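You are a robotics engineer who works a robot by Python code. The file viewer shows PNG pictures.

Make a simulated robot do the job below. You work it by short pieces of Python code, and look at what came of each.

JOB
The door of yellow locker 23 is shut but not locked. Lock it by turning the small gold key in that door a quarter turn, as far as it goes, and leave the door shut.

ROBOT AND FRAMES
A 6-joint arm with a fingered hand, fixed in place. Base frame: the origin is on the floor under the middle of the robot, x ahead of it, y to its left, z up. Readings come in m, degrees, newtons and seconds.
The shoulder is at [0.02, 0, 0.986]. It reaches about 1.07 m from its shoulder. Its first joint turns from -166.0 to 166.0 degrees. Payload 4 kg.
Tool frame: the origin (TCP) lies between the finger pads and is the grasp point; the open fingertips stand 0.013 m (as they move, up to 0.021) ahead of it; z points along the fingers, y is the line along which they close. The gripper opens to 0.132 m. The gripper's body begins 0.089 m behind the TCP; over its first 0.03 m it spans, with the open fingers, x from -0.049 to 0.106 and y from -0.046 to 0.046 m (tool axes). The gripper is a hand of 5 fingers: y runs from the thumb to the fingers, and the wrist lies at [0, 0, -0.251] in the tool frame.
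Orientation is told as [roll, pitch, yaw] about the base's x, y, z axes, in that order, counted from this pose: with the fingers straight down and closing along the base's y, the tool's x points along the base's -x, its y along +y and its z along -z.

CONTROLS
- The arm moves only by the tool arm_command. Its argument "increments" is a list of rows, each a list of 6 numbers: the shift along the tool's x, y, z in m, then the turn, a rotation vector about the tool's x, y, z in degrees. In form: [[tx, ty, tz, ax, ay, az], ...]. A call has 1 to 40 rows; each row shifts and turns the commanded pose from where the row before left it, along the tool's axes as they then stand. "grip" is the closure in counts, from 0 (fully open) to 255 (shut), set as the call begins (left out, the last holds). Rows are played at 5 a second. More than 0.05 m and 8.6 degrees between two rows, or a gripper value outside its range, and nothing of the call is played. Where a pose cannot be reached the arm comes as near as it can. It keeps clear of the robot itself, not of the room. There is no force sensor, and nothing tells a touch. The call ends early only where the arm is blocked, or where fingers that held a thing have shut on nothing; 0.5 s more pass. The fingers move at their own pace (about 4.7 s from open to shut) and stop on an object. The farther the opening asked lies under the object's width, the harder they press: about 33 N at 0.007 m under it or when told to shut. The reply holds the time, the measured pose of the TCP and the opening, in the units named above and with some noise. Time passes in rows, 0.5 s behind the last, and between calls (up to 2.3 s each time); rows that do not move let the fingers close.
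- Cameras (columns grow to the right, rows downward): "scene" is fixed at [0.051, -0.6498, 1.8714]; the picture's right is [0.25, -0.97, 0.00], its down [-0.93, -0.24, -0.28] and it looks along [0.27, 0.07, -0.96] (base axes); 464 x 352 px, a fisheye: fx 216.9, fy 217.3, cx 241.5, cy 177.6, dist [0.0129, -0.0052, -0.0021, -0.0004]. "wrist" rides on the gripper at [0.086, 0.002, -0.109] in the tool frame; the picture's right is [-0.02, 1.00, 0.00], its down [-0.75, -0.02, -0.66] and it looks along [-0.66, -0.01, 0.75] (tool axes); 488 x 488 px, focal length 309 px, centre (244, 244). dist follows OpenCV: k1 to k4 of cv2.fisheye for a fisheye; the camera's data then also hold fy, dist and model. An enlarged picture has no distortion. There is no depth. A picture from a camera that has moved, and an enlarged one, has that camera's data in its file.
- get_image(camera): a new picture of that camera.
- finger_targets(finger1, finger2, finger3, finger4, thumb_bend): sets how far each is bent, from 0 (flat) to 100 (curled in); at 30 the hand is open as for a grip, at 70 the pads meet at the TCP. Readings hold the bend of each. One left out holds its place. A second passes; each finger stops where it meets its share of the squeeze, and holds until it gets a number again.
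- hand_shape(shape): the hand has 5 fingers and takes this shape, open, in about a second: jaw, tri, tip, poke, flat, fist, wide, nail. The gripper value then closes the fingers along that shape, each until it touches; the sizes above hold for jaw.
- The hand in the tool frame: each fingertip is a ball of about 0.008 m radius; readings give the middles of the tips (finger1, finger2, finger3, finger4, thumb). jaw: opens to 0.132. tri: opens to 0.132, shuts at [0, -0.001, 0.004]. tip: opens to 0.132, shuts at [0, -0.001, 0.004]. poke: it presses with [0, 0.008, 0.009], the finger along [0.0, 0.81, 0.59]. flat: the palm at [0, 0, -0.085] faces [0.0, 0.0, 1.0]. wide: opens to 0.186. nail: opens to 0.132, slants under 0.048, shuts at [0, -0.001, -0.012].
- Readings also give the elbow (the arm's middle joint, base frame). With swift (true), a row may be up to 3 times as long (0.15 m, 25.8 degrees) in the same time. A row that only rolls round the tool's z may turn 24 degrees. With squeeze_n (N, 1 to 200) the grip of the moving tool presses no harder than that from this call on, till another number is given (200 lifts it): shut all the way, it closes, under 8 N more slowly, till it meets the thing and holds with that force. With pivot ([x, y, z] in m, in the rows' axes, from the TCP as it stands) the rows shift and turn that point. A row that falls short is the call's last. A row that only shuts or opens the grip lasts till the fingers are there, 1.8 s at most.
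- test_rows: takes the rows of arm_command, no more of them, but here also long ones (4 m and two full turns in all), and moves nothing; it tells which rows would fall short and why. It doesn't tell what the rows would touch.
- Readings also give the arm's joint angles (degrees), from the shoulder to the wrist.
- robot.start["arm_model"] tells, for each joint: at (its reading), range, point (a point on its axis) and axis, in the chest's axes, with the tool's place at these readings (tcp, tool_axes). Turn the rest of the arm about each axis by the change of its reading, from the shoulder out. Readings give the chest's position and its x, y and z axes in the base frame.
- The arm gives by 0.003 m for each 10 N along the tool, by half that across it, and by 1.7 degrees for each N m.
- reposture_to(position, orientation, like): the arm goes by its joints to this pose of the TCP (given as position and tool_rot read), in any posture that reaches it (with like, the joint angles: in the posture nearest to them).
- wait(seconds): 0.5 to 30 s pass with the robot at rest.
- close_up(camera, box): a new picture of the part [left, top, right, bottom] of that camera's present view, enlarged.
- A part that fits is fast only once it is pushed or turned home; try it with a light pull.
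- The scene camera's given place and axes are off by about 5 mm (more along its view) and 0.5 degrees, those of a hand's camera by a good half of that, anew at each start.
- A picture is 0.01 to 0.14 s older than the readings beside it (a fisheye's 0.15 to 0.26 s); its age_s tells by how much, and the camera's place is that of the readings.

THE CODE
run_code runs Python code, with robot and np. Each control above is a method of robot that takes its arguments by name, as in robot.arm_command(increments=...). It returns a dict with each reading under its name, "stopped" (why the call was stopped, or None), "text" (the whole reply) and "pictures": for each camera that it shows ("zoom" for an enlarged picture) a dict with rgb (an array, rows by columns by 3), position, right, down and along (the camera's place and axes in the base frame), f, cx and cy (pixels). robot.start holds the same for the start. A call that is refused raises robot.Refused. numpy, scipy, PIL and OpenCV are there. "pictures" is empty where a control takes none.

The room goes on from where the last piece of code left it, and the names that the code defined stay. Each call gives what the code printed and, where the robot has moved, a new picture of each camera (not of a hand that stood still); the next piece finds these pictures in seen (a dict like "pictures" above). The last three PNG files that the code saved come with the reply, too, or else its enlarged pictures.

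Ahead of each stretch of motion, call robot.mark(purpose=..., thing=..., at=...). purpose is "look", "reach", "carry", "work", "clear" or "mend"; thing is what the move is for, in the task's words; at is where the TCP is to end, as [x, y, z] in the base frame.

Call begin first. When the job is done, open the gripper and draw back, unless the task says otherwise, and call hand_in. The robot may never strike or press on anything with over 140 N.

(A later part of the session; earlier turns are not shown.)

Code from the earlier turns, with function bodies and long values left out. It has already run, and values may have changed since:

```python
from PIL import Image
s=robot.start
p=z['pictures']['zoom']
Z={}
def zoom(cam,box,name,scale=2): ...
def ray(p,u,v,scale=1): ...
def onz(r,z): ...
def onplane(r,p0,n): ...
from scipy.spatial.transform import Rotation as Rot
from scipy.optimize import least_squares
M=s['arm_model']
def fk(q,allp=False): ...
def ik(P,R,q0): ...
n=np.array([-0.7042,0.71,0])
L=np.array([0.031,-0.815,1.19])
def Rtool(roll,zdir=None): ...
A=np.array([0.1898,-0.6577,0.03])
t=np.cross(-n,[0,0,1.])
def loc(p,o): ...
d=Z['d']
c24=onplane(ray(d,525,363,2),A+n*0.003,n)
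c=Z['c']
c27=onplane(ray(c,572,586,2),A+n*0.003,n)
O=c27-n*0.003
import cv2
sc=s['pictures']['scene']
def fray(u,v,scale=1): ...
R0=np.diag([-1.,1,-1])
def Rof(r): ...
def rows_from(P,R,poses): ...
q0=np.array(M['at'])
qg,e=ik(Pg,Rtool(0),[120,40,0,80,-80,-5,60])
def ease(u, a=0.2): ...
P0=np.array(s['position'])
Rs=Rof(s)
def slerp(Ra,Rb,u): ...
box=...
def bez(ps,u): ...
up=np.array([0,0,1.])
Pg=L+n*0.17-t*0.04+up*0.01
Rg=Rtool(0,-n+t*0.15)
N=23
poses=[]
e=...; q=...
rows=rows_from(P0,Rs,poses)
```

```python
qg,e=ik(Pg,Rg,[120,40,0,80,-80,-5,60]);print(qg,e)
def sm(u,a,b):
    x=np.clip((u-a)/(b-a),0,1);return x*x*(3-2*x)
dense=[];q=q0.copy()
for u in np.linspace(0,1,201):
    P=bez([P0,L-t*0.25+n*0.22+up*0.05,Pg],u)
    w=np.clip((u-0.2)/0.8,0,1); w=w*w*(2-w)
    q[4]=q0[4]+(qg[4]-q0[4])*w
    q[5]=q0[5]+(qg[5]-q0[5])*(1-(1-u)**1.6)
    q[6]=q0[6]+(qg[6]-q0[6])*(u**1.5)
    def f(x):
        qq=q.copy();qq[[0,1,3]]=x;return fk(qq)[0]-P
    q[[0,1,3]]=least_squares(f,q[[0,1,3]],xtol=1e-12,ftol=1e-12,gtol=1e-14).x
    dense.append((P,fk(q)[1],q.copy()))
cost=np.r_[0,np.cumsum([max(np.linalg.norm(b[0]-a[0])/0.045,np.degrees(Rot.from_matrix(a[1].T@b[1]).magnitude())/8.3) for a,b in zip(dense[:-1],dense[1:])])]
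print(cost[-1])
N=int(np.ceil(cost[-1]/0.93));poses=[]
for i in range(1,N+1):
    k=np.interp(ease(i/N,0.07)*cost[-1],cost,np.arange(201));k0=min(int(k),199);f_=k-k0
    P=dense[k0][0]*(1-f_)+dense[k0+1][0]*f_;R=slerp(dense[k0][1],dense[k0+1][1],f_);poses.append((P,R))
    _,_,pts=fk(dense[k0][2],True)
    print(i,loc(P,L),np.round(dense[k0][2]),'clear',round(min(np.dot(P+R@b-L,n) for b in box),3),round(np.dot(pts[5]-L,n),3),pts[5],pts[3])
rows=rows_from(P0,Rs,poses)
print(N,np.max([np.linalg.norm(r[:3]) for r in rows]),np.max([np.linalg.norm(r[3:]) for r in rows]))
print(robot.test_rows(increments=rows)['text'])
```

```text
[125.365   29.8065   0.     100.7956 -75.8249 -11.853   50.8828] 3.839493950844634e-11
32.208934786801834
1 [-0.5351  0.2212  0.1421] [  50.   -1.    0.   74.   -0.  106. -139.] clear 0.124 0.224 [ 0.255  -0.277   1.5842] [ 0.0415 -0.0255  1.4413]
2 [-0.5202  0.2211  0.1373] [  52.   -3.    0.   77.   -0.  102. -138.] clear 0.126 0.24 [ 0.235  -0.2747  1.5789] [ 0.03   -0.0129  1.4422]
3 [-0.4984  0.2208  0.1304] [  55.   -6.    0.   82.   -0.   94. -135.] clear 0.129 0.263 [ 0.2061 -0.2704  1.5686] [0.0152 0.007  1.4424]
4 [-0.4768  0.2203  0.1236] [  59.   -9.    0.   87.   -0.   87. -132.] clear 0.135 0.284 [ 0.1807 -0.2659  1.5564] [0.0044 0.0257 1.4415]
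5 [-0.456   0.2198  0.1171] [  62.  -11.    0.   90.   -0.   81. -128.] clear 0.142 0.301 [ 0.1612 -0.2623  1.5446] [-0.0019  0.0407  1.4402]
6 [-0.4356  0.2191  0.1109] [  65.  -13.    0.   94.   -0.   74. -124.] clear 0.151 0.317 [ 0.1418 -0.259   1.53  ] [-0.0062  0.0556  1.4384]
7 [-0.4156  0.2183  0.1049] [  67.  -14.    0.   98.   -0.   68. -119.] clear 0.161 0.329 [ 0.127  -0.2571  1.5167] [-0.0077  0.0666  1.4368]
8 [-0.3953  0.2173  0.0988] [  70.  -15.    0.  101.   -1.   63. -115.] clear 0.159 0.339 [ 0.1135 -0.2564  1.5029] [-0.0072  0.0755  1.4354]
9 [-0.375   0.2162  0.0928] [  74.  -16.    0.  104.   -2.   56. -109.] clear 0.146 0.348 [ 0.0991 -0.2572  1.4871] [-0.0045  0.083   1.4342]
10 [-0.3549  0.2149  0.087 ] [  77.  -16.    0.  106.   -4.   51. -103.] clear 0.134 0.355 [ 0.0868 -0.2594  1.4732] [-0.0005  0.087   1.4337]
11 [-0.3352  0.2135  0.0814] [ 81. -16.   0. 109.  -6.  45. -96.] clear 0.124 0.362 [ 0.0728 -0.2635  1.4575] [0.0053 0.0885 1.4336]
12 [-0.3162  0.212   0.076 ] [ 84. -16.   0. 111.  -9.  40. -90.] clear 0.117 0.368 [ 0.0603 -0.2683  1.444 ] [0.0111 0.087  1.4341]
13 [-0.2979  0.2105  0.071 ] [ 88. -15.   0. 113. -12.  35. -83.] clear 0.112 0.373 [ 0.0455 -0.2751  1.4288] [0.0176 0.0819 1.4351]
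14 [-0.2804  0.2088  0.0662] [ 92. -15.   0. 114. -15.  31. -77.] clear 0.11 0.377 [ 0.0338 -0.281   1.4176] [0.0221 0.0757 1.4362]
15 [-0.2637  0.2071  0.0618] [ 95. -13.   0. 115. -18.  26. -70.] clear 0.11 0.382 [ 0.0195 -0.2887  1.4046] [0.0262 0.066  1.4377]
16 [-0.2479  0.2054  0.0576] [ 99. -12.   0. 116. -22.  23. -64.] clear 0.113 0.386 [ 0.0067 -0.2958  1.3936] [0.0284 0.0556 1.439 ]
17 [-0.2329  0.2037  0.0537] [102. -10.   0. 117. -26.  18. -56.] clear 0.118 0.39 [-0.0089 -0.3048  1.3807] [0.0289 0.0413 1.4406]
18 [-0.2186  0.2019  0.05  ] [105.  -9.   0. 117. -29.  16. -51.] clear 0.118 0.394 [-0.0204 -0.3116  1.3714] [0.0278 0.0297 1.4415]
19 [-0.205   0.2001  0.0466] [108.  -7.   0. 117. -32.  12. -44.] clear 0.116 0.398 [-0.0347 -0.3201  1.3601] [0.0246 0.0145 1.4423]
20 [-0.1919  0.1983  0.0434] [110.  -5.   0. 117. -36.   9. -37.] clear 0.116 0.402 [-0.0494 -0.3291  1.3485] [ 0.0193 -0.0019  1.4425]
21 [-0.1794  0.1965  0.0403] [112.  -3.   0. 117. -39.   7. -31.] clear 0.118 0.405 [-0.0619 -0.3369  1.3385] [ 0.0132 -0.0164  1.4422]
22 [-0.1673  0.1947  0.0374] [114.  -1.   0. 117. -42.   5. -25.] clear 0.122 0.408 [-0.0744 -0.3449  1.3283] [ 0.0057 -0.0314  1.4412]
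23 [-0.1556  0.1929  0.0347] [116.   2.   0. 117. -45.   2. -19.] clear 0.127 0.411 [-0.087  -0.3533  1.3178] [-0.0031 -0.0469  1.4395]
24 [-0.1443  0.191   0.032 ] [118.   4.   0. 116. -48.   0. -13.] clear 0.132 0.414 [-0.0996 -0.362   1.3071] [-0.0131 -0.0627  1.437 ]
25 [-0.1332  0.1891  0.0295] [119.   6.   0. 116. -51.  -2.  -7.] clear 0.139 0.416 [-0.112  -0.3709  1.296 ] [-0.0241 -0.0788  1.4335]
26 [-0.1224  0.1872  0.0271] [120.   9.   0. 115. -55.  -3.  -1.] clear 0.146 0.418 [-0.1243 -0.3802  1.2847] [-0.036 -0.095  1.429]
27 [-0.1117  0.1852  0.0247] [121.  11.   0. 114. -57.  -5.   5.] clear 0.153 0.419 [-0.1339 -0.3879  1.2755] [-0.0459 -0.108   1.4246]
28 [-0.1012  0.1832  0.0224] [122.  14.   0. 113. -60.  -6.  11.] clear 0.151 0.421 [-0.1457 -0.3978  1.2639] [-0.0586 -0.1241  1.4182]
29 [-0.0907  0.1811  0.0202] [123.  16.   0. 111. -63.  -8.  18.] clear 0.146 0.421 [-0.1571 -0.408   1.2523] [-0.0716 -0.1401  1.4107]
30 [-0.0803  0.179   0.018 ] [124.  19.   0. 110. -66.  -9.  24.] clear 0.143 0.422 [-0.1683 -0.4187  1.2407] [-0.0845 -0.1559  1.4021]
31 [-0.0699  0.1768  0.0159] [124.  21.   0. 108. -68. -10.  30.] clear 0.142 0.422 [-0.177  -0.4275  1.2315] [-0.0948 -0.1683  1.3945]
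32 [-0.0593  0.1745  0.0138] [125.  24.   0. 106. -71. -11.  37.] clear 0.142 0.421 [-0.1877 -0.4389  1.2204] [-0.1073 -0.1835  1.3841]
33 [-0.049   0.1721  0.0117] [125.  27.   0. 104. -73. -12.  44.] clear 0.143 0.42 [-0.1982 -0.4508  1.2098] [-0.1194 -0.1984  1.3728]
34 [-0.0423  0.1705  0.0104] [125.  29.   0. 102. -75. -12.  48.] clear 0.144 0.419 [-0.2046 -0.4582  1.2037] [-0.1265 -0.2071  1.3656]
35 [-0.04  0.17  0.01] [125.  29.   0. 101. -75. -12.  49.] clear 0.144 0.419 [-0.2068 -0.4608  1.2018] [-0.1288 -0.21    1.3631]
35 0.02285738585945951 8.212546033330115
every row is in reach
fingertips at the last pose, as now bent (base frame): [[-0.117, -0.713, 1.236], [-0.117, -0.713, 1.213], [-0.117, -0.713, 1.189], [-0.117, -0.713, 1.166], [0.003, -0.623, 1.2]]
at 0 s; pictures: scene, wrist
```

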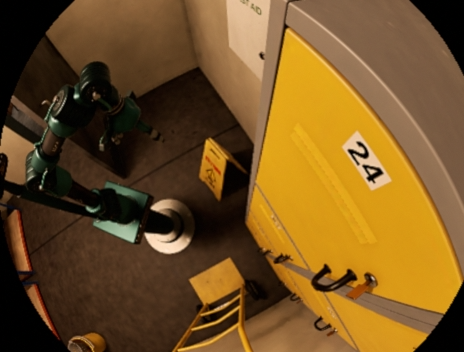

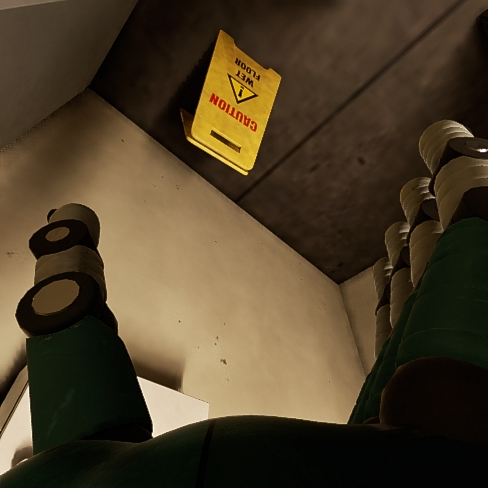

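```python
Pg=L+n*0.155-t*0.05+up*0.01
Rg=Rtool(0,-n+t*0.12)
qg,e=ik(Pg,Rg,[120,40,0,80,-80,-5,60]);print(qg,e)
dense=[];q=q0.copy()
for u in np.linspace(0,1,201):
    P=bez([P0,L-t*0.19+n*0.2+up*0.02,Pg],u)
    w=np.clip((u-0.25)/0.75,0,1); w=w*w*(2-w)
    q[4]=q0[4]+(qg[4]-q0[4])*w
    q[5]=q0[5]+(qg[5]-q0[5])*(0.7*u+0.3*sm(u,0,1))
    q[6]=q0[6]+(qg[6]-q0[6])*(u**1.2)
    def f(x):
        qq=q.copy();qq[[0,1,3]]=x;return fk(qq)[0]-P
    q[[0,1,3]]=least_squares(f,q[[0,1,3]],xtol=1e-12,ftol=1e-12,gtol=1e-14).x
    dense.append((P,fk(q)[1],q.copy()))
cost=np.r_[0,np.cumsum([max(np.linalg.norm(b[0]-a[0])/0.04,np.degrees(Rot.from_matrix(a[1].T@b[1]).magnitude())/8.3) for a,b in zip(dense[:-1],dense[1:])])]
print(cost[-1])
N=int(np.ceil(cost[-1]/0.92));poses=[]
for i in range(1,N+1):
    k=np.interp(ease(i/N,0.08)*cost[-1],cost,np.arange(201));k0=min(int(k),199);f_=k-k0
    P=dense[k0][0]*(1-f_)+dense[k0+1][0]*f_;R=slerp(dense[k0][1],dense[k0+1][1],f_);poses.append((P,R))
    _,_,pts=fk(dense[k0][2],True)
    print(i,loc(P,L),np.round(dense[k0][2]),'clear',round(min(np.dot(P+R@b-L,n) for b in box),3),round(np.dot(pts[5]-L,n),3),pts[5],pts[3])
rows=rows_from(P0,Rs,poses)
print(N,np.max([np.linalg.norm(r[:3]) for r in rows]),np.max([np.linalg.norm(r[3:]) for r in rows]))
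print(robot.test_rows(increments=rows)['text'])
```

```text
[123.7684  30.0484   0.     100.3046 -75.8471 -11.7345  51.1146] 1.2865941691687224e-10
31.489184758874543
1 [-0.5349  0.2209  0.1419] [  50.   -1.    0.   74.   -0.  107. -139.] clear 0.125 0.222 [ 0.2562 -0.2794  1.584 ] [ 0.0432 -0.0275  1.4411]
2 [-0.5207  0.22    0.1369] [  52.   -1.    0.   75.   -0.  105. -137.] clear 0.126 0.224 [ 0.2447 -0.2869  1.579 ] [ 0.0399 -0.0255  1.4414]
3 [-0.4994  0.2186  0.1294] [  55.   -2.    0.   77.   -0.  102. -133.] clear 0.129 0.229 [ 0.2277 -0.2971  1.5717] [ 0.0356 -0.0224  1.4417]
4 [-0.4768  0.217   0.1217] [  59.   -2.    0.   79.   -0.   99. -128.] clear 0.134 0.236 [ 0.2083 -0.3073  1.5631] [ 0.0314 -0.0187  1.442 ]
5 [-0.4553  0.2155  0.1144] [  62.   -3.    0.   81.   -0.   95. -123.] clear 0.141 0.243 [ 0.1897 -0.3159  1.5544] [ 0.028  -0.015   1.4422]
6 [-0.4345  0.2139  0.1074] [  64.   -3.    0.   83.   -0.   92. -119.] clear 0.149 0.249 [ 0.1745 -0.3222  1.5468] [ 0.0257 -0.012   1.4423]
7 [-0.4143  0.2122  0.1007] [  67.   -4.    0.   85.   -0.   88. -113.] clear 0.159 0.256 [ 0.1576 -0.3283  1.5377] [ 0.0236 -0.0086  1.4424]
8 [-0.3946  0.2106  0.0942] [  70.   -4.    0.   87.   -0.   84. -108.] clear 0.144 0.263 [ 0.1441 -0.3329  1.5297] [ 0.0222 -0.006   1.4425]
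9 [-0.3753  0.2088  0.088 ] [  72.   -5.    0.   89.   -0.   80. -102.] clear 0.129 0.27 [ 0.1293 -0.3374  1.52  ] [ 0.021  -0.0034  1.4425]
10 [-0.3558  0.207   0.0819] [ 74.  -5.   0.  90.  -0.  76. -97.] clear 0.116 0.276 [ 0.1173 -0.3408  1.5114] [ 0.0204 -0.0015  1.4425]
11 [-0.3361  0.205   0.0757] [ 77.  -5.   0.  92.  -1.  72. -91.] clear 0.104 0.283 [ 0.1036 -0.3445  1.501 ] [0.0199 0.0002 1.4425]
12 [-0.3162  0.2029  0.0697] [ 79.  -5.   0.  94.  -3.  67. -84.] clear 0.095 0.29 [ 0.0901 -0.348   1.4902] [0.0197 0.0012 1.4425]
13 [-0.2965  0.2008  0.0638] [ 82.  -5.   0.  96.  -5.  63. -78.] clear 0.088 0.297 [ 0.0763 -0.3516  1.4791] [0.0198 0.0014 1.4425]
14 [-0.2772  0.1985  0.0581] [ 85.  -5.   0.  98.  -8.  57. -70.] clear 0.084 0.306 [ 0.0601 -0.3557  1.466 ] [0.0199 0.0002 1.4425]
15 [-0.2584  0.1961  0.0528] [ 88.  -5.   0.  99. -11.  53. -63.] clear 0.082 0.313 [ 0.0451 -0.3596  1.4542] [ 0.02   -0.0022  1.4425]
16 [-0.2406  0.1938  0.0479] [ 92.  -4.   0. 101. -14.  48. -56.] clear 0.083 0.322 [ 0.0295 -0.3636  1.442 ] [ 0.0198 -0.0062  1.4425]
17 [-0.2236  0.1914  0.0434] [ 95.  -4.   0. 102. -18.  43. -49.] clear 0.087 0.33 [ 0.0131 -0.368   1.4295] [ 0.0189 -0.0118  1.4424]
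18 [-0.2077  0.1891  0.0392] [ 98.  -3.   0. 103. -22.  38. -42.] clear 0.092 0.339 [-0.0041 -0.3727  1.4165] [ 0.0171 -0.0193  1.4421]
19 [-0.1928  0.1867  0.0355] [102.  -1.   0. 104. -26.  33. -35.] clear 0.089 0.348 [-0.0219 -0.3778  1.4029] [ 0.0139 -0.0287  1.4416]
20 [-0.1789  0.1845  0.0321] [105.  -0.   0. 105. -30.  29. -29.] clear 0.088 0.355 [-0.0377 -0.3825  1.3908] [ 0.0099 -0.0383  1.4408]
21 [-0.1659  0.1822  0.0291] [108.   1.   0. 106. -34.  25. -22.] clear 0.088 0.363 [-0.0537 -0.3875  1.3781] [ 0.0044 -0.0492  1.4396]
22 [-0.1537  0.18    0.0264] [110.   3.   0. 106. -38.  22. -16.] clear 0.091 0.371 [-0.0699 -0.3929  1.3647] [-0.0027 -0.0614  1.4378]
23 [-0.1423  0.1778  0.024 ] [113.   5.   0. 106. -42.  18. -10.] clear 0.096 0.378 [-0.0862 -0.3987  1.3507] [-0.0113 -0.0748  1.4353]
24 [-0.1316  0.1757  0.0218] [115.   7.   0. 106. -45.  15.  -4.] clear 0.102 0.384 [-0.0995 -0.4038  1.3384] [-0.0197 -0.0866  1.4325]
25 [-0.1214  0.1736  0.0198] [117.   9.   0. 106. -49.  11.   2.] clear 0.109 0.39 [-0.1152 -0.4104  1.323 ] [-0.0311 -0.1016  1.4281]
26 [-0.1118  0.1715  0.0181] [118.  11.   0. 106. -52.   8.   8.] clear 0.117 0.395 [-0.1277 -0.4162  1.3096] [-0.0415 -0.1146  1.4236]
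27 [-0.1026  0.1694  0.0165] [120.  14.   0. 106. -56.   5.  13.] clear 0.124 0.399 [-0.1396 -0.4223  1.2958] [-0.0525 -0.1279  1.4182]
28 [-0.0939  0.1673  0.0151] [121.  16.   0. 105. -59.   2.  19.] clear 0.132 0.402 [-0.1508 -0.4288  1.2816] [-0.064  -0.1414  1.4119]
29 [-0.0855  0.1652  0.0139] [122.  18.   0. 105. -62.  -0.  24.] clear 0.137 0.405 [-0.1612 -0.4355  1.2672] [-0.0756 -0.1551  1.4046]
30 [-0.0774  0.163   0.0128] [122.  21.   0. 104. -65.  -3.  30.] clear 0.133 0.406 [-0.1706 -0.4426  1.2528] [-0.0871 -0.1687  1.3965]
31 [-0.0695  0.1609  0.0118] [123.  23.   0. 103. -68.  -5.  35.] clear 0.131 0.407 [-0.179  -0.4499  1.2384] [-0.0983 -0.1821  1.3876]
32 [-0.0619  0.1587  0.011 ] [123.  26.   0. 102. -71.  -8.  41.] clear 0.13 0.407 [-0.1864 -0.4574  1.2243] [-0.1089 -0.1954  1.378 ]
33 [-0.0552  0.1567  0.0104] [124.  28.   0. 101. -74. -10.  47.] clear 0.131 0.406 [-0.1928 -0.4651  1.2105] [-0.1187 -0.2083  1.3678]
34 [-0.0513  0.1554  0.0101] [124.  30.   0. 101. -75. -11.  50.] clear 0.132 0.405 [-0.1961 -0.4699  1.2026] [-0.1242 -0.2158  1.3615]
35 [-0.05   0.155  0.01 ] [124.  30.   0. 101. -75. -11.  50.] clear 0.132 0.405 [-0.1961 -0.4699  1.2026] [-0.1242 -0.2158  1.3615]
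35 0.023896641304796174 8.116585621733936
every row is in reach
fingertips at the last pose, as now bent (base frame): [[-0.098, -0.718, 1.236], [-0.098, -0.718, 1.213], [-0.098, -0.718, 1.189], [-0.098, -0.718, 1.166], [0.019, -0.624, 1.201]]
at 0 s; pictures: scene, wrist
```

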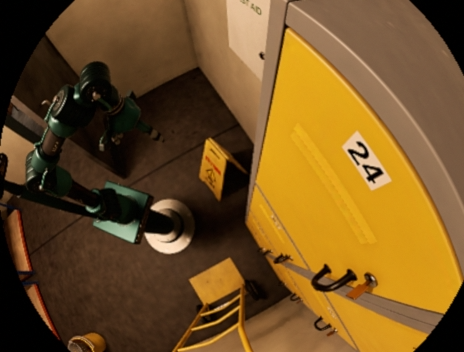

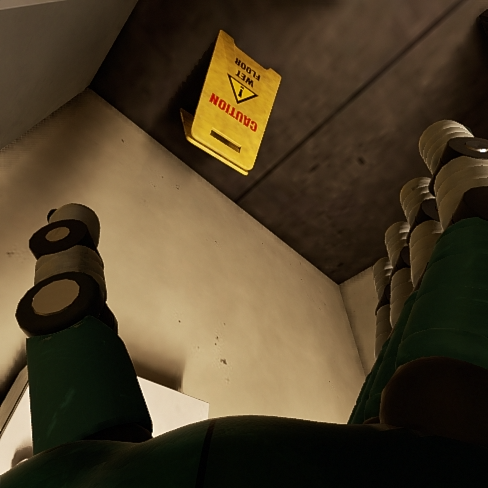

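```python
robot.mark(purpose='reach',thing='small gold key in the door of locker 23',at=[float(x) for x in Pg])
r0=robot.hand_shape(shape='tri');print(r0['text'])
r1=robot.arm_command(increments=rows,grip=170);print(r1['text'])
Pc,Rc=poses[-1]
```

```text
t: 0.9
position: [0.2589, -0.2774, 1.3338]
tool_rot: [0.0, -0.1, 0.0]
gripper_width: 0.1317
shape: tri
bend: [5.0, 30.0, 30.0, 5.0, 27.0]
fingertips: [[0.0355, 0.1001, -0.0095], [0.0115, 0.074, 0.0047], [-0.0123, 0.074, 0.005], [-0.0345, 0.1004, -0.01], [0.0006, -0.0765, 0.0031]]
joint angles: [49.1, -0.6, 0.0, 73.3, -0.1, 107.2, -139.0]
elbow: [0.0436, -0.0287, 1.4409]
chest position: [-0.001, -0.0, 0.9869]
chest axes: [[1.0, 0.0, 0.0], [0.0, 1.0, 0.0], [0.0, 0.0, 1.0]]
t: 8.4
position: [-0.0427, -0.6678, 1.2015]
tool_rot: [54.0, 89.8, -178.0]
gripper_width: 0.0435
shape: tri
bend: [2.0, 57.0, 57.0, 2.0, 57.0]
fingertips: [[0.0345, 0.1016, -0.0109], [0.0117, 0.0295, 0.0057], [-0.0128, 0.0298, 0.0055], [-0.0354, 0.1014, -0.0105], [-0.0006, -0.0323, 0.0033]]
joint angles: [123.8, 29.8, 0.0, 100.3, -75.9, -11.5, 51.2]
elbow: [-0.1254, -0.2178, 1.361]
joints allow a turn about the tool's z of: [120.0, -220.0]
chest position: [-0.001, -0.0, 0.9869]
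chest axes: [[1.0, 0.0, 0.0], [0.0, 1.0, 0.0], [0.0, 0.0, 1.0]]
at 8 s; pictures: scene, wrist
```

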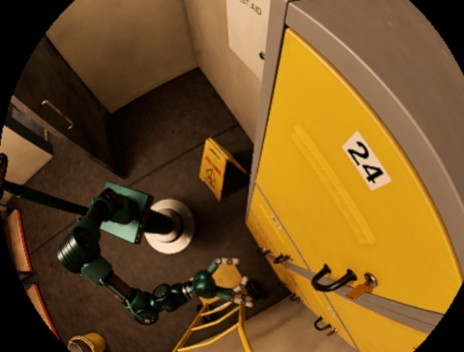

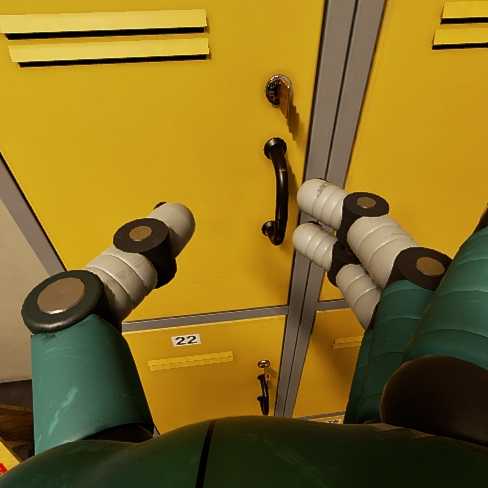

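```python
W1=seen['wrist'];print({a:b for a,b in W1.items() if a!='rgb'})
zoom('wrist',[240,55,322,137],'w1k');zoom('scene',[190,250,270,320],'s1h')
Image.fromarray(W1['rgb']).resize((976,976),Image.LANCZOS).save('w1.png')
```

```text
{'position': array([-0.1108, -0.5857,  1.2865]), 'right': array([-0.7881, -0.6153, -0.0186]), 'down': array([-0.395 ,  0.5284, -0.7515]), 'along': array([ 0.4723, -0.5849, -0.6595]), 'f': 308.7, 'cx': 244.0, 'cy': 244.0, 'age_s': 0.099}
w1k 1837.4 23.8 1124.8 (488, 488, 3) [ 0.4723 -0.5849 -0.6595]
s1h 1059.7 300.3 -366.0 (464, 464, 3) [ 0.2741  0.071  -0.9591]
at 8 s; pictures: w1k.png, s1h.png, w1.png
```

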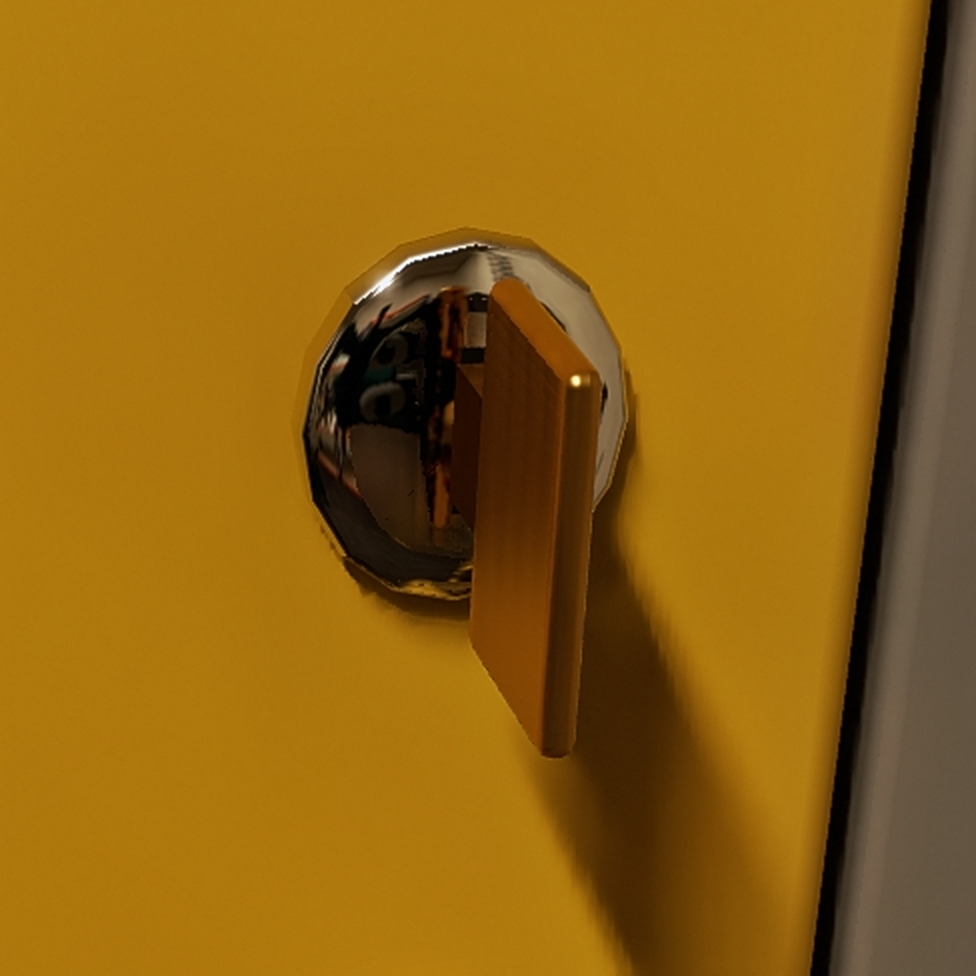

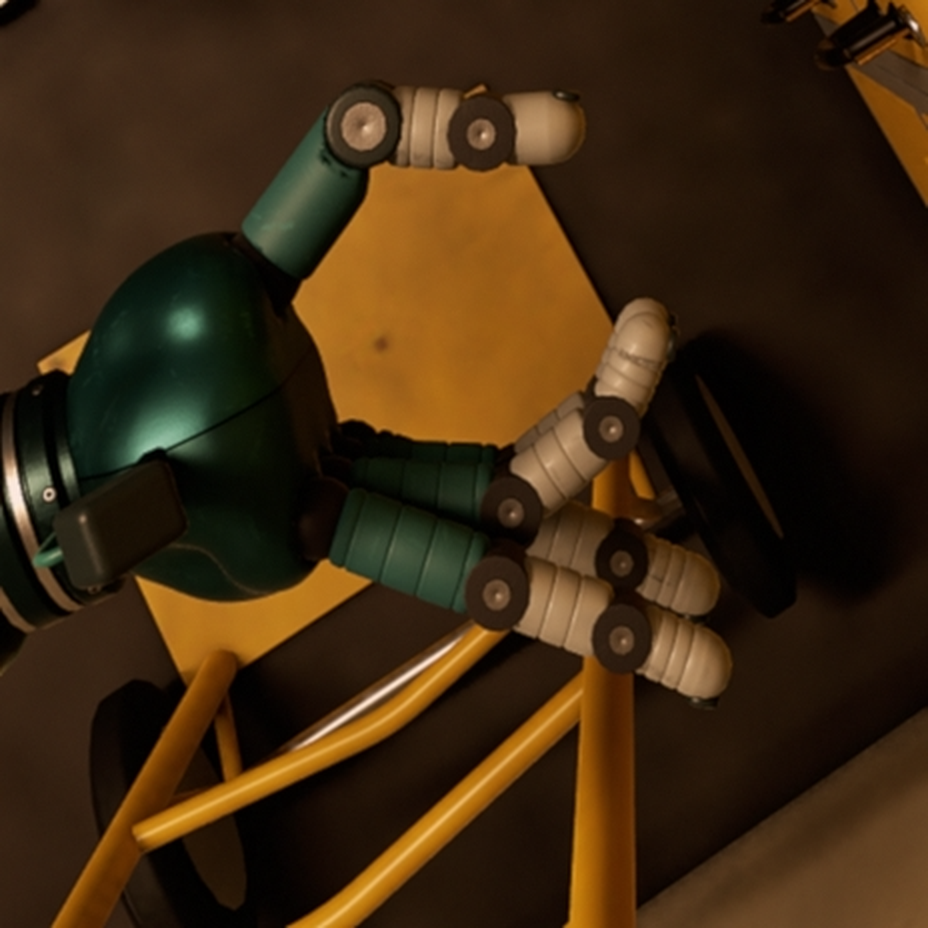

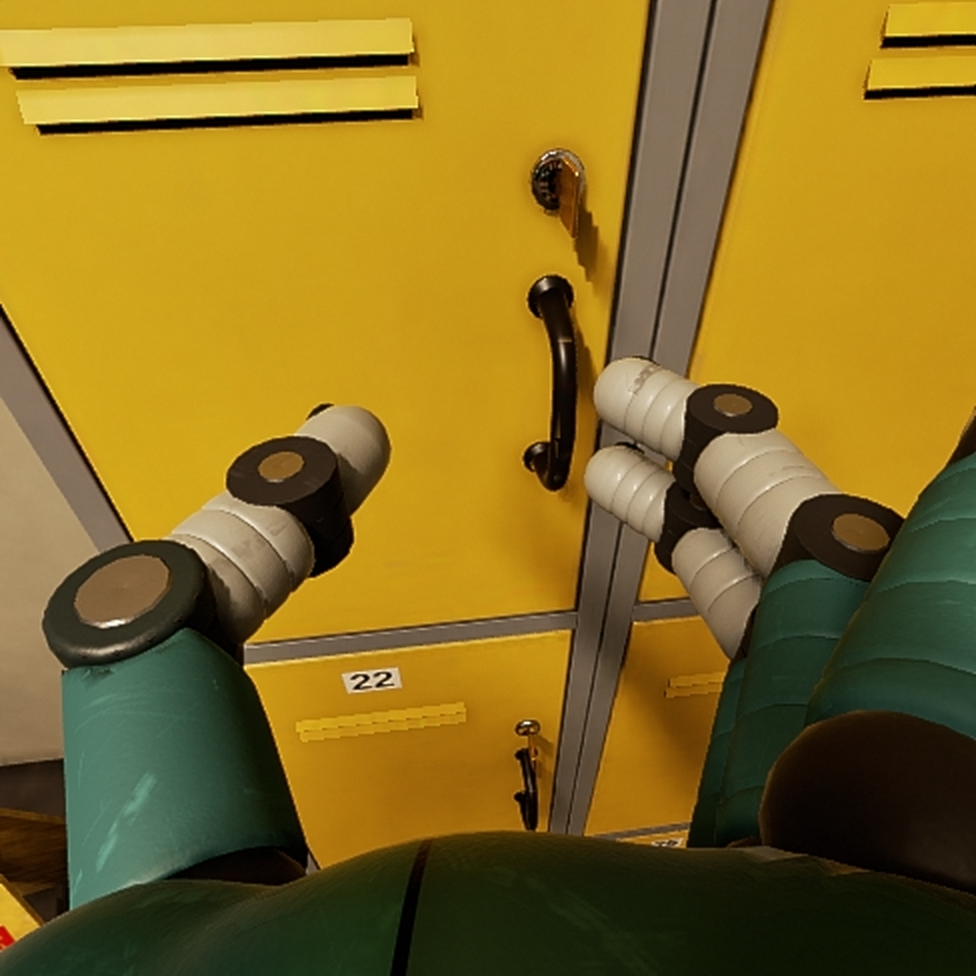

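```python
def tri(rs):
    Aa=np.zeros((3,3));b=np.zeros(3)
    for o,d in rs:
        Q=np.eye(3)-np.outer(d,d);Aa+=Q;b+=Q@o
    x=np.linalg.solve(Aa,b)
    return x,[round(float(np.linalg.norm(np.cross(x-o,d))),4) for o,d in rs]
def proj(p,X,scale=1):
    d=X-p['position'];z=d@p['along']
    return (np.array([p['cx']+p['f']*(d@p['right'])/z,p['cy']+p['f']*(d@p['down'])/z])+0.5)*scale-0.5
k=Z['w1k'];b=Z['b']
for nm,r_ in [('lock',[ray(k,466,423,2),ray(b,592,468,2)]),('key top outer',[ray(k,581,378,2),ray(b,459,568,2)]),('key bot outer',[ray(k,557,755,2),ray(b,436,555,2)]),
  ('post top',[ray(W1,550,297,2),ray(b,537,432,2)]),('post bot',[ray(W1,541,458,2),ray(b,451,402,2)]),('lock22',[ray(W1,527,728,2),ray(b,262,338,2)])]:
    x,e=tri(r_);print(nm,x,loc(x,L),e)
P=np.array(r1['position']);R=Rof(r1)
print(P-Pc,np.degrees(Rot.from_matrix(Rc.T@R).as_rotvec()))
for f_ in r1['fingertips']:
    X=P+R@np.array(f_);print(proj(W1,X,2),proj(Z['s1h'],X,2))
h=Z['s1h']
for nm,(u,v),x in [('f2 dip',(611,428),.022),('f2 pip',(510,511),.023),('f1 dip',(621,639),.045),('f1 pip',(497,594),.046),('f1 mcp',(322,520),.035),('f1 tip',(700,668),.035),('f2 tip',(648,328),.012),('th dip',(481,132),.011),('th pip',(364,125),.012),('th tip',(550,128),0)]:
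    print(nm,R.T@(onplane(ray(h,u,v,2),P+R[:,0]*x,R[:,0])-P))
for nm,a_,b_ in [('f2 dip',(611,428),(732,405)),('f2 pip',(510,511),(858,531)),('th dip',(481,132),(281,466)),('th pip',(364,125),(122,591))]:
    x,e=tri([ray(h,*a_,2),ray(W1,*b_,2)]);print(nm,R.T@(x-P),e)
zoom('wrist',[270,165,370,265],'w1f');zoom('wrist',[110,185,210,285],'w1t');zoom('wrist',[220,130,340,250],'w1h')
```

```text
lock [ 0.0303 -0.8077  1.2165] [-0.0047  0.0056  0.0265] [0.0009, 0.0009]
key top outer [ 0.009  -0.786   1.2269] [-0.0048  0.0361  0.0369] [0.0009, 0.0009]
key bot outer [ 0.0088 -0.7861  1.2055] [-0.0046  0.0362  0.0155] [0.0008, 0.0008]
post top [ 0.0323 -0.8082  1.1684] [-0.0058  0.0039 -0.0216] [0.0012, 0.0012]
post bot [ 0.0322 -0.809   1.0764] [-0.0051  0.0034 -0.1136] [0.0, 0.0]
lock22 [ 0.0303 -0.8083  0.7837] [-0.0042  0.0053 -0.4063] [0.0022, 0.0022]
[-0.      0.0019  0.0015] [ 0.0778 -0.1174 -0.1619]
[1078.2817  329.0008] [694.3673 661.6787]
[617.5002 397.8682] [639.7812 337.9681]
[607.054  484.8849] [638.0426 322.8122]
[901.8542 593.3714] [685.1032 578.4886]
[338.7459 454.8767] [547.1043 121.3708]
f2 dip [ 0.022   0.0451 -0.01  ]
f2 pip [ 0.023   0.0525 -0.0431]
f1 dip [ 0.045   0.0863 -0.0253]
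f1 pip [ 0.046   0.0639 -0.0505]
f1 mcp [ 0.035   0.032  -0.0882]
f1 tip [ 0.035   0.1033 -0.0101]
f2 tip [0.012  0.028  0.0089]
th dip [ 0.011  -0.0382 -0.0147]
th pip [ 0.012  -0.0535 -0.0449]
th tip [ 0.     -0.0304  0.0034]
f2 dip [ 0.0201  0.0463 -0.0104] [0.0008, 0.0008]
f2 pip [ 0.0208  0.0539 -0.0439] [0.0011, 0.0011]
th dip [ 0.0109 -0.0381 -0.0147] [0.0001, 0.0001]
th pip [ 0.0118 -0.054  -0.0454] [0.0007, 0.0007]
w1f 1506.6 -126.9 385.5 (488, 488, 3) [ 0.4723 -0.5849 -0.6595]
w1t 1506.6 653.9 287.9 (488, 488, 3) [ 0.4723 -0.5849 -0.6595]
w1h 1255.5 97.6 463.6 (488, 488, 3) [ 0.4723 -0.5849 -0.6595]
at 8 s; pictures: w1f.png, w1t.png, w1h.png
```

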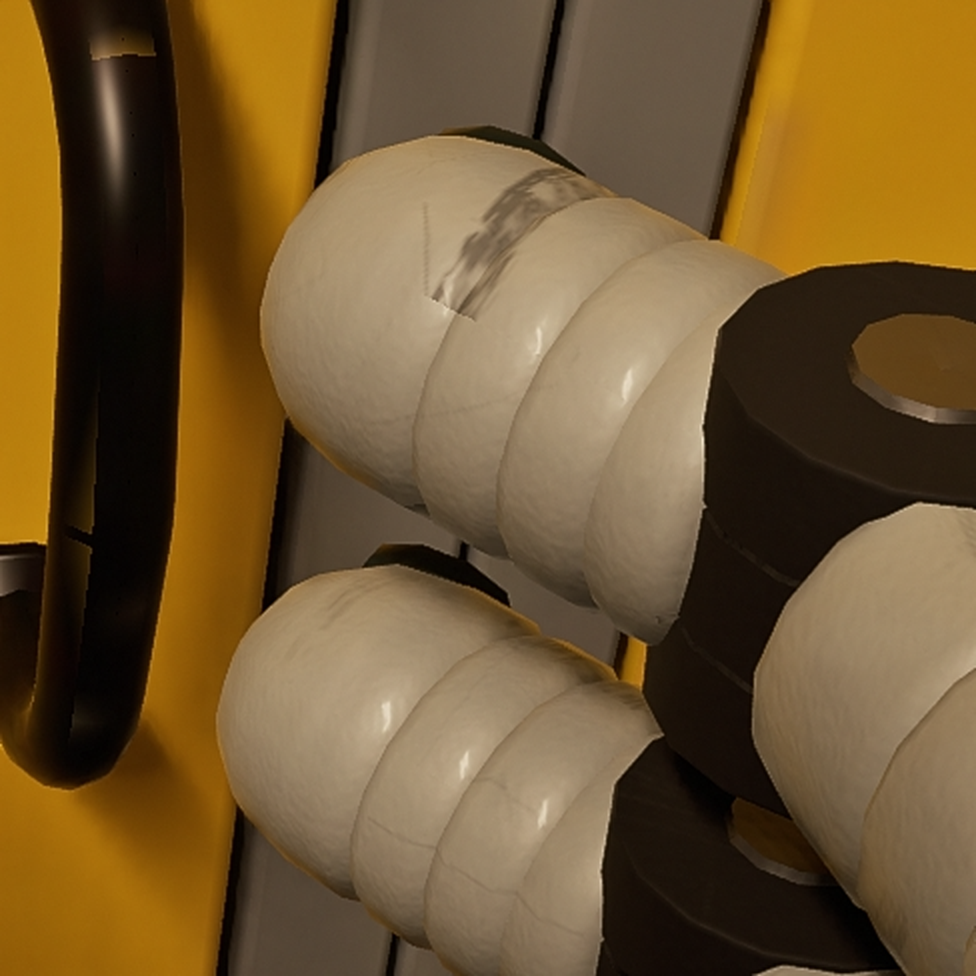

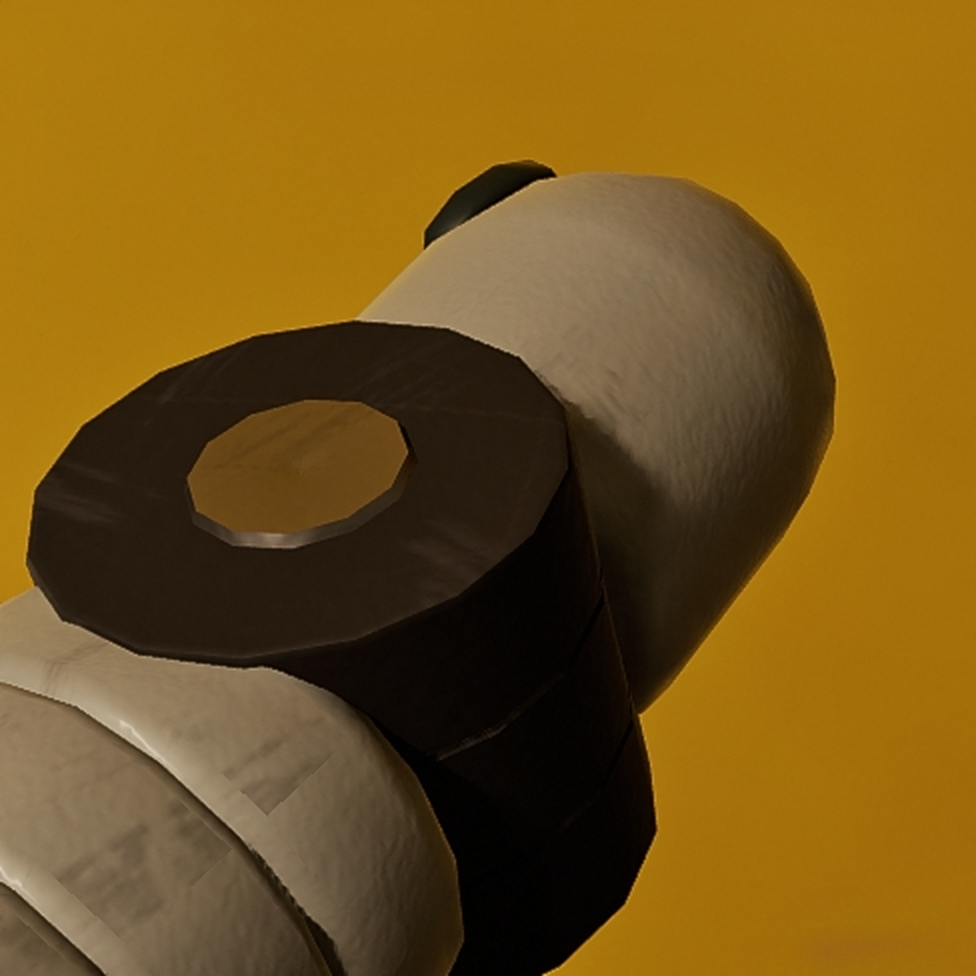

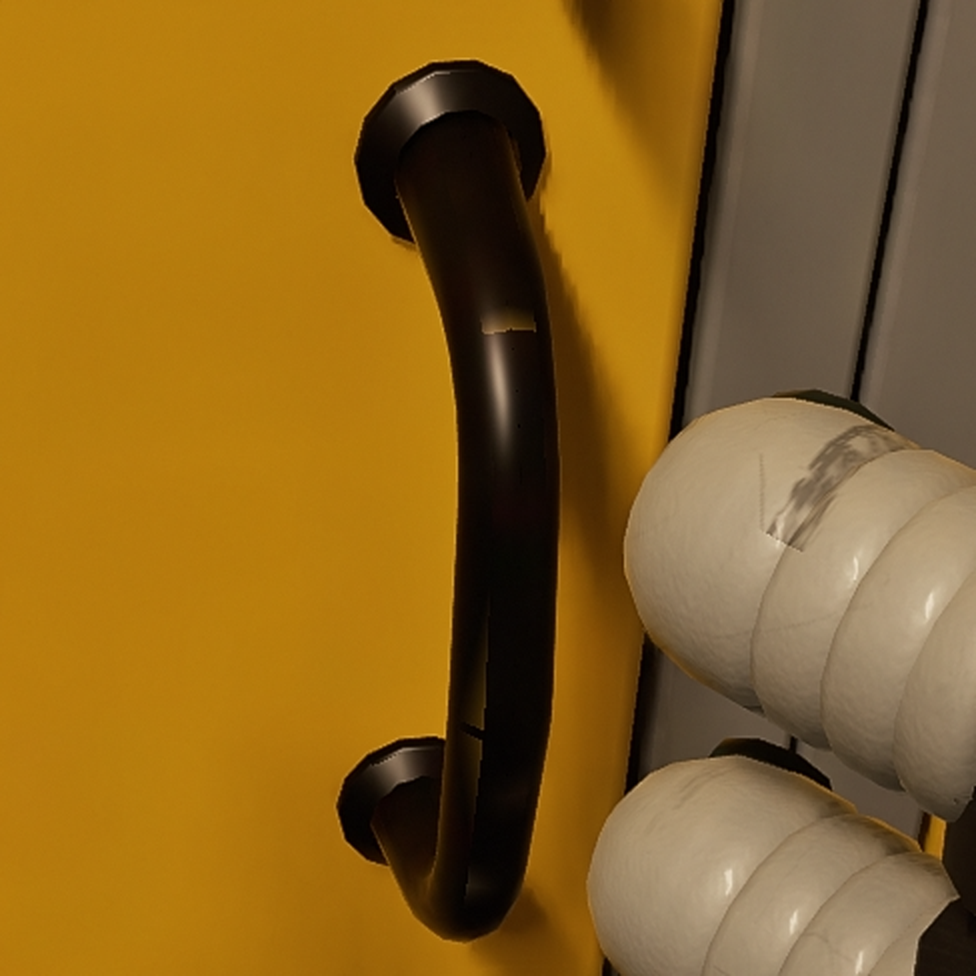

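```python
def avg_read(k=12):
    rs=[robot.get_image(camera='wrist') for _ in range(k)]
    return rs
rs=avg_read(); print(rs[0].keys()); print([r.get('t') for r in rs]); print([r.get('position') for r in rs][:4]); print([r['pictures']['wrist']['position'] for r in rs][:4])
def cone(p,pts):
    D=np.array([ray(p,u,v,2)[1] for u,v in pts])
    a=np.linalg.lstsq(D,np.ones(len(D)),rcond=None)[0];c=1/np.linalg.norm(a)
    return a*c,np.arccos(c)
outl={1:('w1f',[(262,338),(261,308),(270,258),(300,205),(345,163),(400,143),(445,135),(275,385),(290,420)]),
2:('w1f',[(218,735),(218,700),(229,655),(262,613),(305,580),(355,567),(230,785),(395,565),(243,812)]),
4:('w1t',[(835,415),(833,365),(818,295),(785,242),(740,205),(690,178),(600,173),(810,490)])}
cam=W1['position']
print('cam in tool',R.T@(cam-P),R.T@W1['right'],R.T@W1['down'],R.T@W1['along'])
for i,(nm,pts) in outl.items():
    a_,ang=cone(Z[nm],pts);X=P+R@np.array(r1['fingertips'][i]);dist=np.linalg.norm(X-cam)
    print(i,'radius',dist*np.sin(ang),'seen - true (tool)',R.T@(cam+a_*dist-X))
```

```text
dict_keys(['stopped', 'text', 'taken', 'pictures'])
[None, None, None, None, None, None, None, None, None, None, None, None]
[None, None, None, None]
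[array([-0.1108, -0.5857,  1.2865]), array([-0.1108, -0.5857,  1.2865]), array([-0.1108, -0.5857,  1.2865]), array([-0.1108, -0.5857,  1.2865])]
cam in tool [ 0.0848  0.0034 -0.1068] [-0.0214  0.9998 -0.0003] [-0.7528 -0.0162 -0.658 ] [-0.6579 -0.0139  0.753 ]
1 radius 0.007668589279087169 seen - true (tool) [ 0.0008  0.0026 -0.0001]
2 radius 0.007712974778394305 seen - true (tool) [0.0014 0.0024 0.0007]
4 radius 0.009713896006159427 seen - true (tool) [0.0008 0.0022 0.0013]
at 8 s; pictures: none, as the robot has not moved
```

```python
def hdir(p,a_,b_,sc_=2):
    m=np.cross(ray(p,*a_,sc_)[1],ray(p,*b_,sc_)[1]);d=np.cross(m,up);d/=np.linalg.norm(d)
    if d@t<0:d=-d
    return np.degrees(np.arctan2(d[1],d[0]))
print(hdir(W1,(245,648),(577,610)),hdir(W1,(245,665),(574,629)),hdir(W1,(245,648),(690,597)),hdir(W1,(40,134),(414,118)),np.degrees(np.arctan2(t[1],t[0])))
CAM=np.array([0.0855,0.001,-0.1094])   # camera in the tool frame, from the fingertips
Rct=np.c_[R.T@W1['right'],R.T@W1['down'],R.T@W1['along']]
w0=s['pictures']['wrist'];print(np.c_[Rs.T@w0['right'],Rs.T@w0['down'],Rs.T@w0['along']],Rct)
def tcp_from_cam(w):
    Rr=np.c_[w['right'],w['down'],w['along']]@np.linalg.inv(Rct);Rr=Rot.from_matrix(Rr).as_matrix()
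    return w['position']-Rr@CAM,Rr
print(tcp_from_cam(w0)[0],P0,tcp_from_cam(W1)[0],P,Pc,fk(r1['joint angles'])[0])
Kend=np.array([0.0089,-0.786,1.2162])-t*0.0009*0
print(loc(onplane(ray(k,569,567,2),Kend,n),Kend))
```

```text
-134.85348840409114 -135.3538877755615 -134.8429122761042 -136.0594102311432 -135.23498349453865
[[-0.0207 -0.7546 -0.6559]
 [ 0.9998 -0.0161 -0.0131]
 [-0.0007 -0.656   0.7548]] [[-0.0214 -0.7528 -0.6579]
 [ 0.9998 -0.0162 -0.0139]
 [-0.0003 -0.658   0.753 ]]
[ 0.2601 -0.276   1.3325] [ 0.2589 -0.2774  1.3338] [-0.043  -0.6713  1.2008] [-0.0427 -0.6678  1.2015] [-0.0427 -0.6697  1.2   ] [-0.0418 -0.6684  1.202 ]
[0.0009 0.     0.0004]
at 8 s; pictures: none, as the robot has not moved
```

```python
ang=np.radians(-135.1);t=np.array([np.cos(ang),np.sin(ang),0]);n=np.array([t[1],-t[0],0])
def go(P2,R2,N,mid=None,**kw):
    global Pc,Rc
    ps=[]
    for i in range(1,N+1):
        u=ease(i/N,0.25)
        ps.append((bez([Pc,P2] if mid is None else [Pc,mid,P2],u),slerp(Rc,R2,u)))
    r=robot.arm_command(increments=rows_from(Pc,Rc,ps),**kw)
    Pc,Rc=P2.copy(),R2.copy();print(r['stopped'],r['text'])
    return r
P2=Kend+n*0.03
robot.mark(purpose='reach',thing='small gold key in the door of locker 23',at=[float(x) for x in P2])
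Pc1=Pc.copy();Rc1=Rc.copy()
r2=go(P2,Rtool(0),7,mid=P2+n*0.04,grip=205,squeeze_n=15)
r2b=robot.finger_targets(finger4=100);print(r2b['text'])
Pc2=Pc.copy();Rc2=Rc.copy()
```

```text
None t: 10.2
position: [-0.0134, -0.7631, 1.2162]
tool_rot: [37.8, 89.8, 172.5]
gripper_width: 0.0268
shape: tri
bend: [3.0, 62.0, 62.0, 2.0, 61.0]
fingertips: [[0.0348, 0.0991, -0.0093], [0.0117, 0.0203, 0.0053], [-0.0112, 0.0212, 0.0056], [-0.0353, 0.102, -0.0119], [0.0002, -0.0234, 0.0032]]
joint angles: [117.2, 41.0, 0.0, 73.1, -73.4, -7.0, 66.8]
elbow: [-0.1307, -0.2926, 1.3025]
joints allow a turn about the tool's z of: [100.0, -240.0]
chest position: [-0.001, -0.0, 0.9869]
chest axes: [[1.0, 0.0, 0.0], [0.0, 1.0, 0.0], [0.0, 0.0, 1.0]]
t: 11.5
position: [-0.0134, -0.7629, 1.2165]
tool_rot: [47.7, 89.7, -177.5]
gripper_width: 0.1141
shape: fingers
bend: [3.0, 62.0, 62.0, 31.0, 61.0]
fingertips: [[0.0348, 0.0991, -0.0093], [0.0117, 0.0203, 0.0053], [-0.0112, 0.0212, 0.0056], [-0.0353, 0.0718, 0.0069], [0.0002, -0.0234, 0.0032]]
joint angles: [117.2, 40.9, 0.0, 73.2, -73.4, -7.1, 66.7]
elbow: [-0.128, -0.2937, 1.3005]
chest position: [-0.001, -0.0, 0.9869]
chest axes: [[1.0, 0.0, 0.0], [0.0, 1.0, 0.0], [0.0, 0.0, 1.0]]
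at 12 s; pictures: scene, wrist
```

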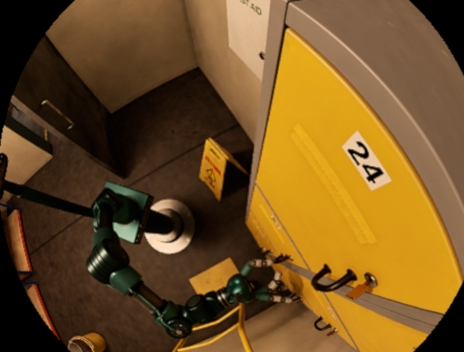

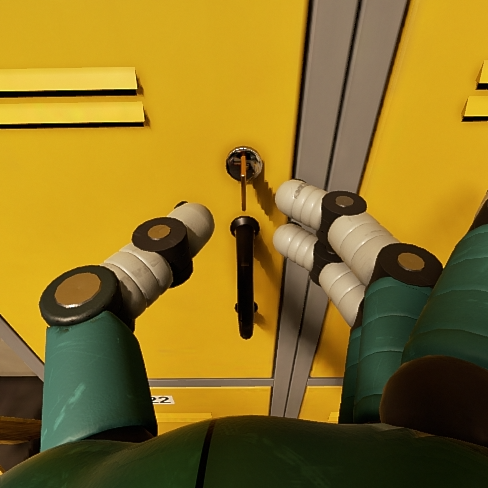

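```python
W2=seen['wrist']
print(r2['pictures']['wrist']['position'],W2['position'])
zoom('wrist',[203,138,285,220],'w2k');zoom('scene',[235,245,305,315],'s2h');zoom('wrist',[165,130,325,290],'w2f')
print(Z['w2k']['position'],robot.get_image(camera='wrist')['text'])
```

```text
Traceback (most recent call last):
  File "code16", line 2, in <module>
    print(r2['pictures']['wrist']['position'],W2['position'])
          ~~~~~~~~~~~~~~^^^^^^^^^
KeyError: 'wrist'
at 12 s; pictures: none, as the robot has not moved
```

```python
zoom('wrist',[203,138,285,220],'w2k');zoom('scene',[235,245,305,315],'s2h');zoom('wrist',[165,130,325,290],'w2f')
print(W2['position'],Z['w2k']['position'],robot.get_image(camera='wrist')['text'])
```

```text
w2k 1837.4 244.0 630.8 (488, 488, 3) [ 0.5358 -0.5258 -0.6607]
s2h 1070.0 63.6 -343.1 (464, 464, 3) [ 0.2741  0.071  -0.9591]
w2f 941.6 240.9 347.7 (488, 488, 3) [ 0.5358 -0.5258 -0.6607]
[-0.0891 -0.6886  1.302 ] [-0.0891 -0.6886  1.302 ] taken
at 12 s; pictures: w2k.png, s2h.png, w2f.png
```

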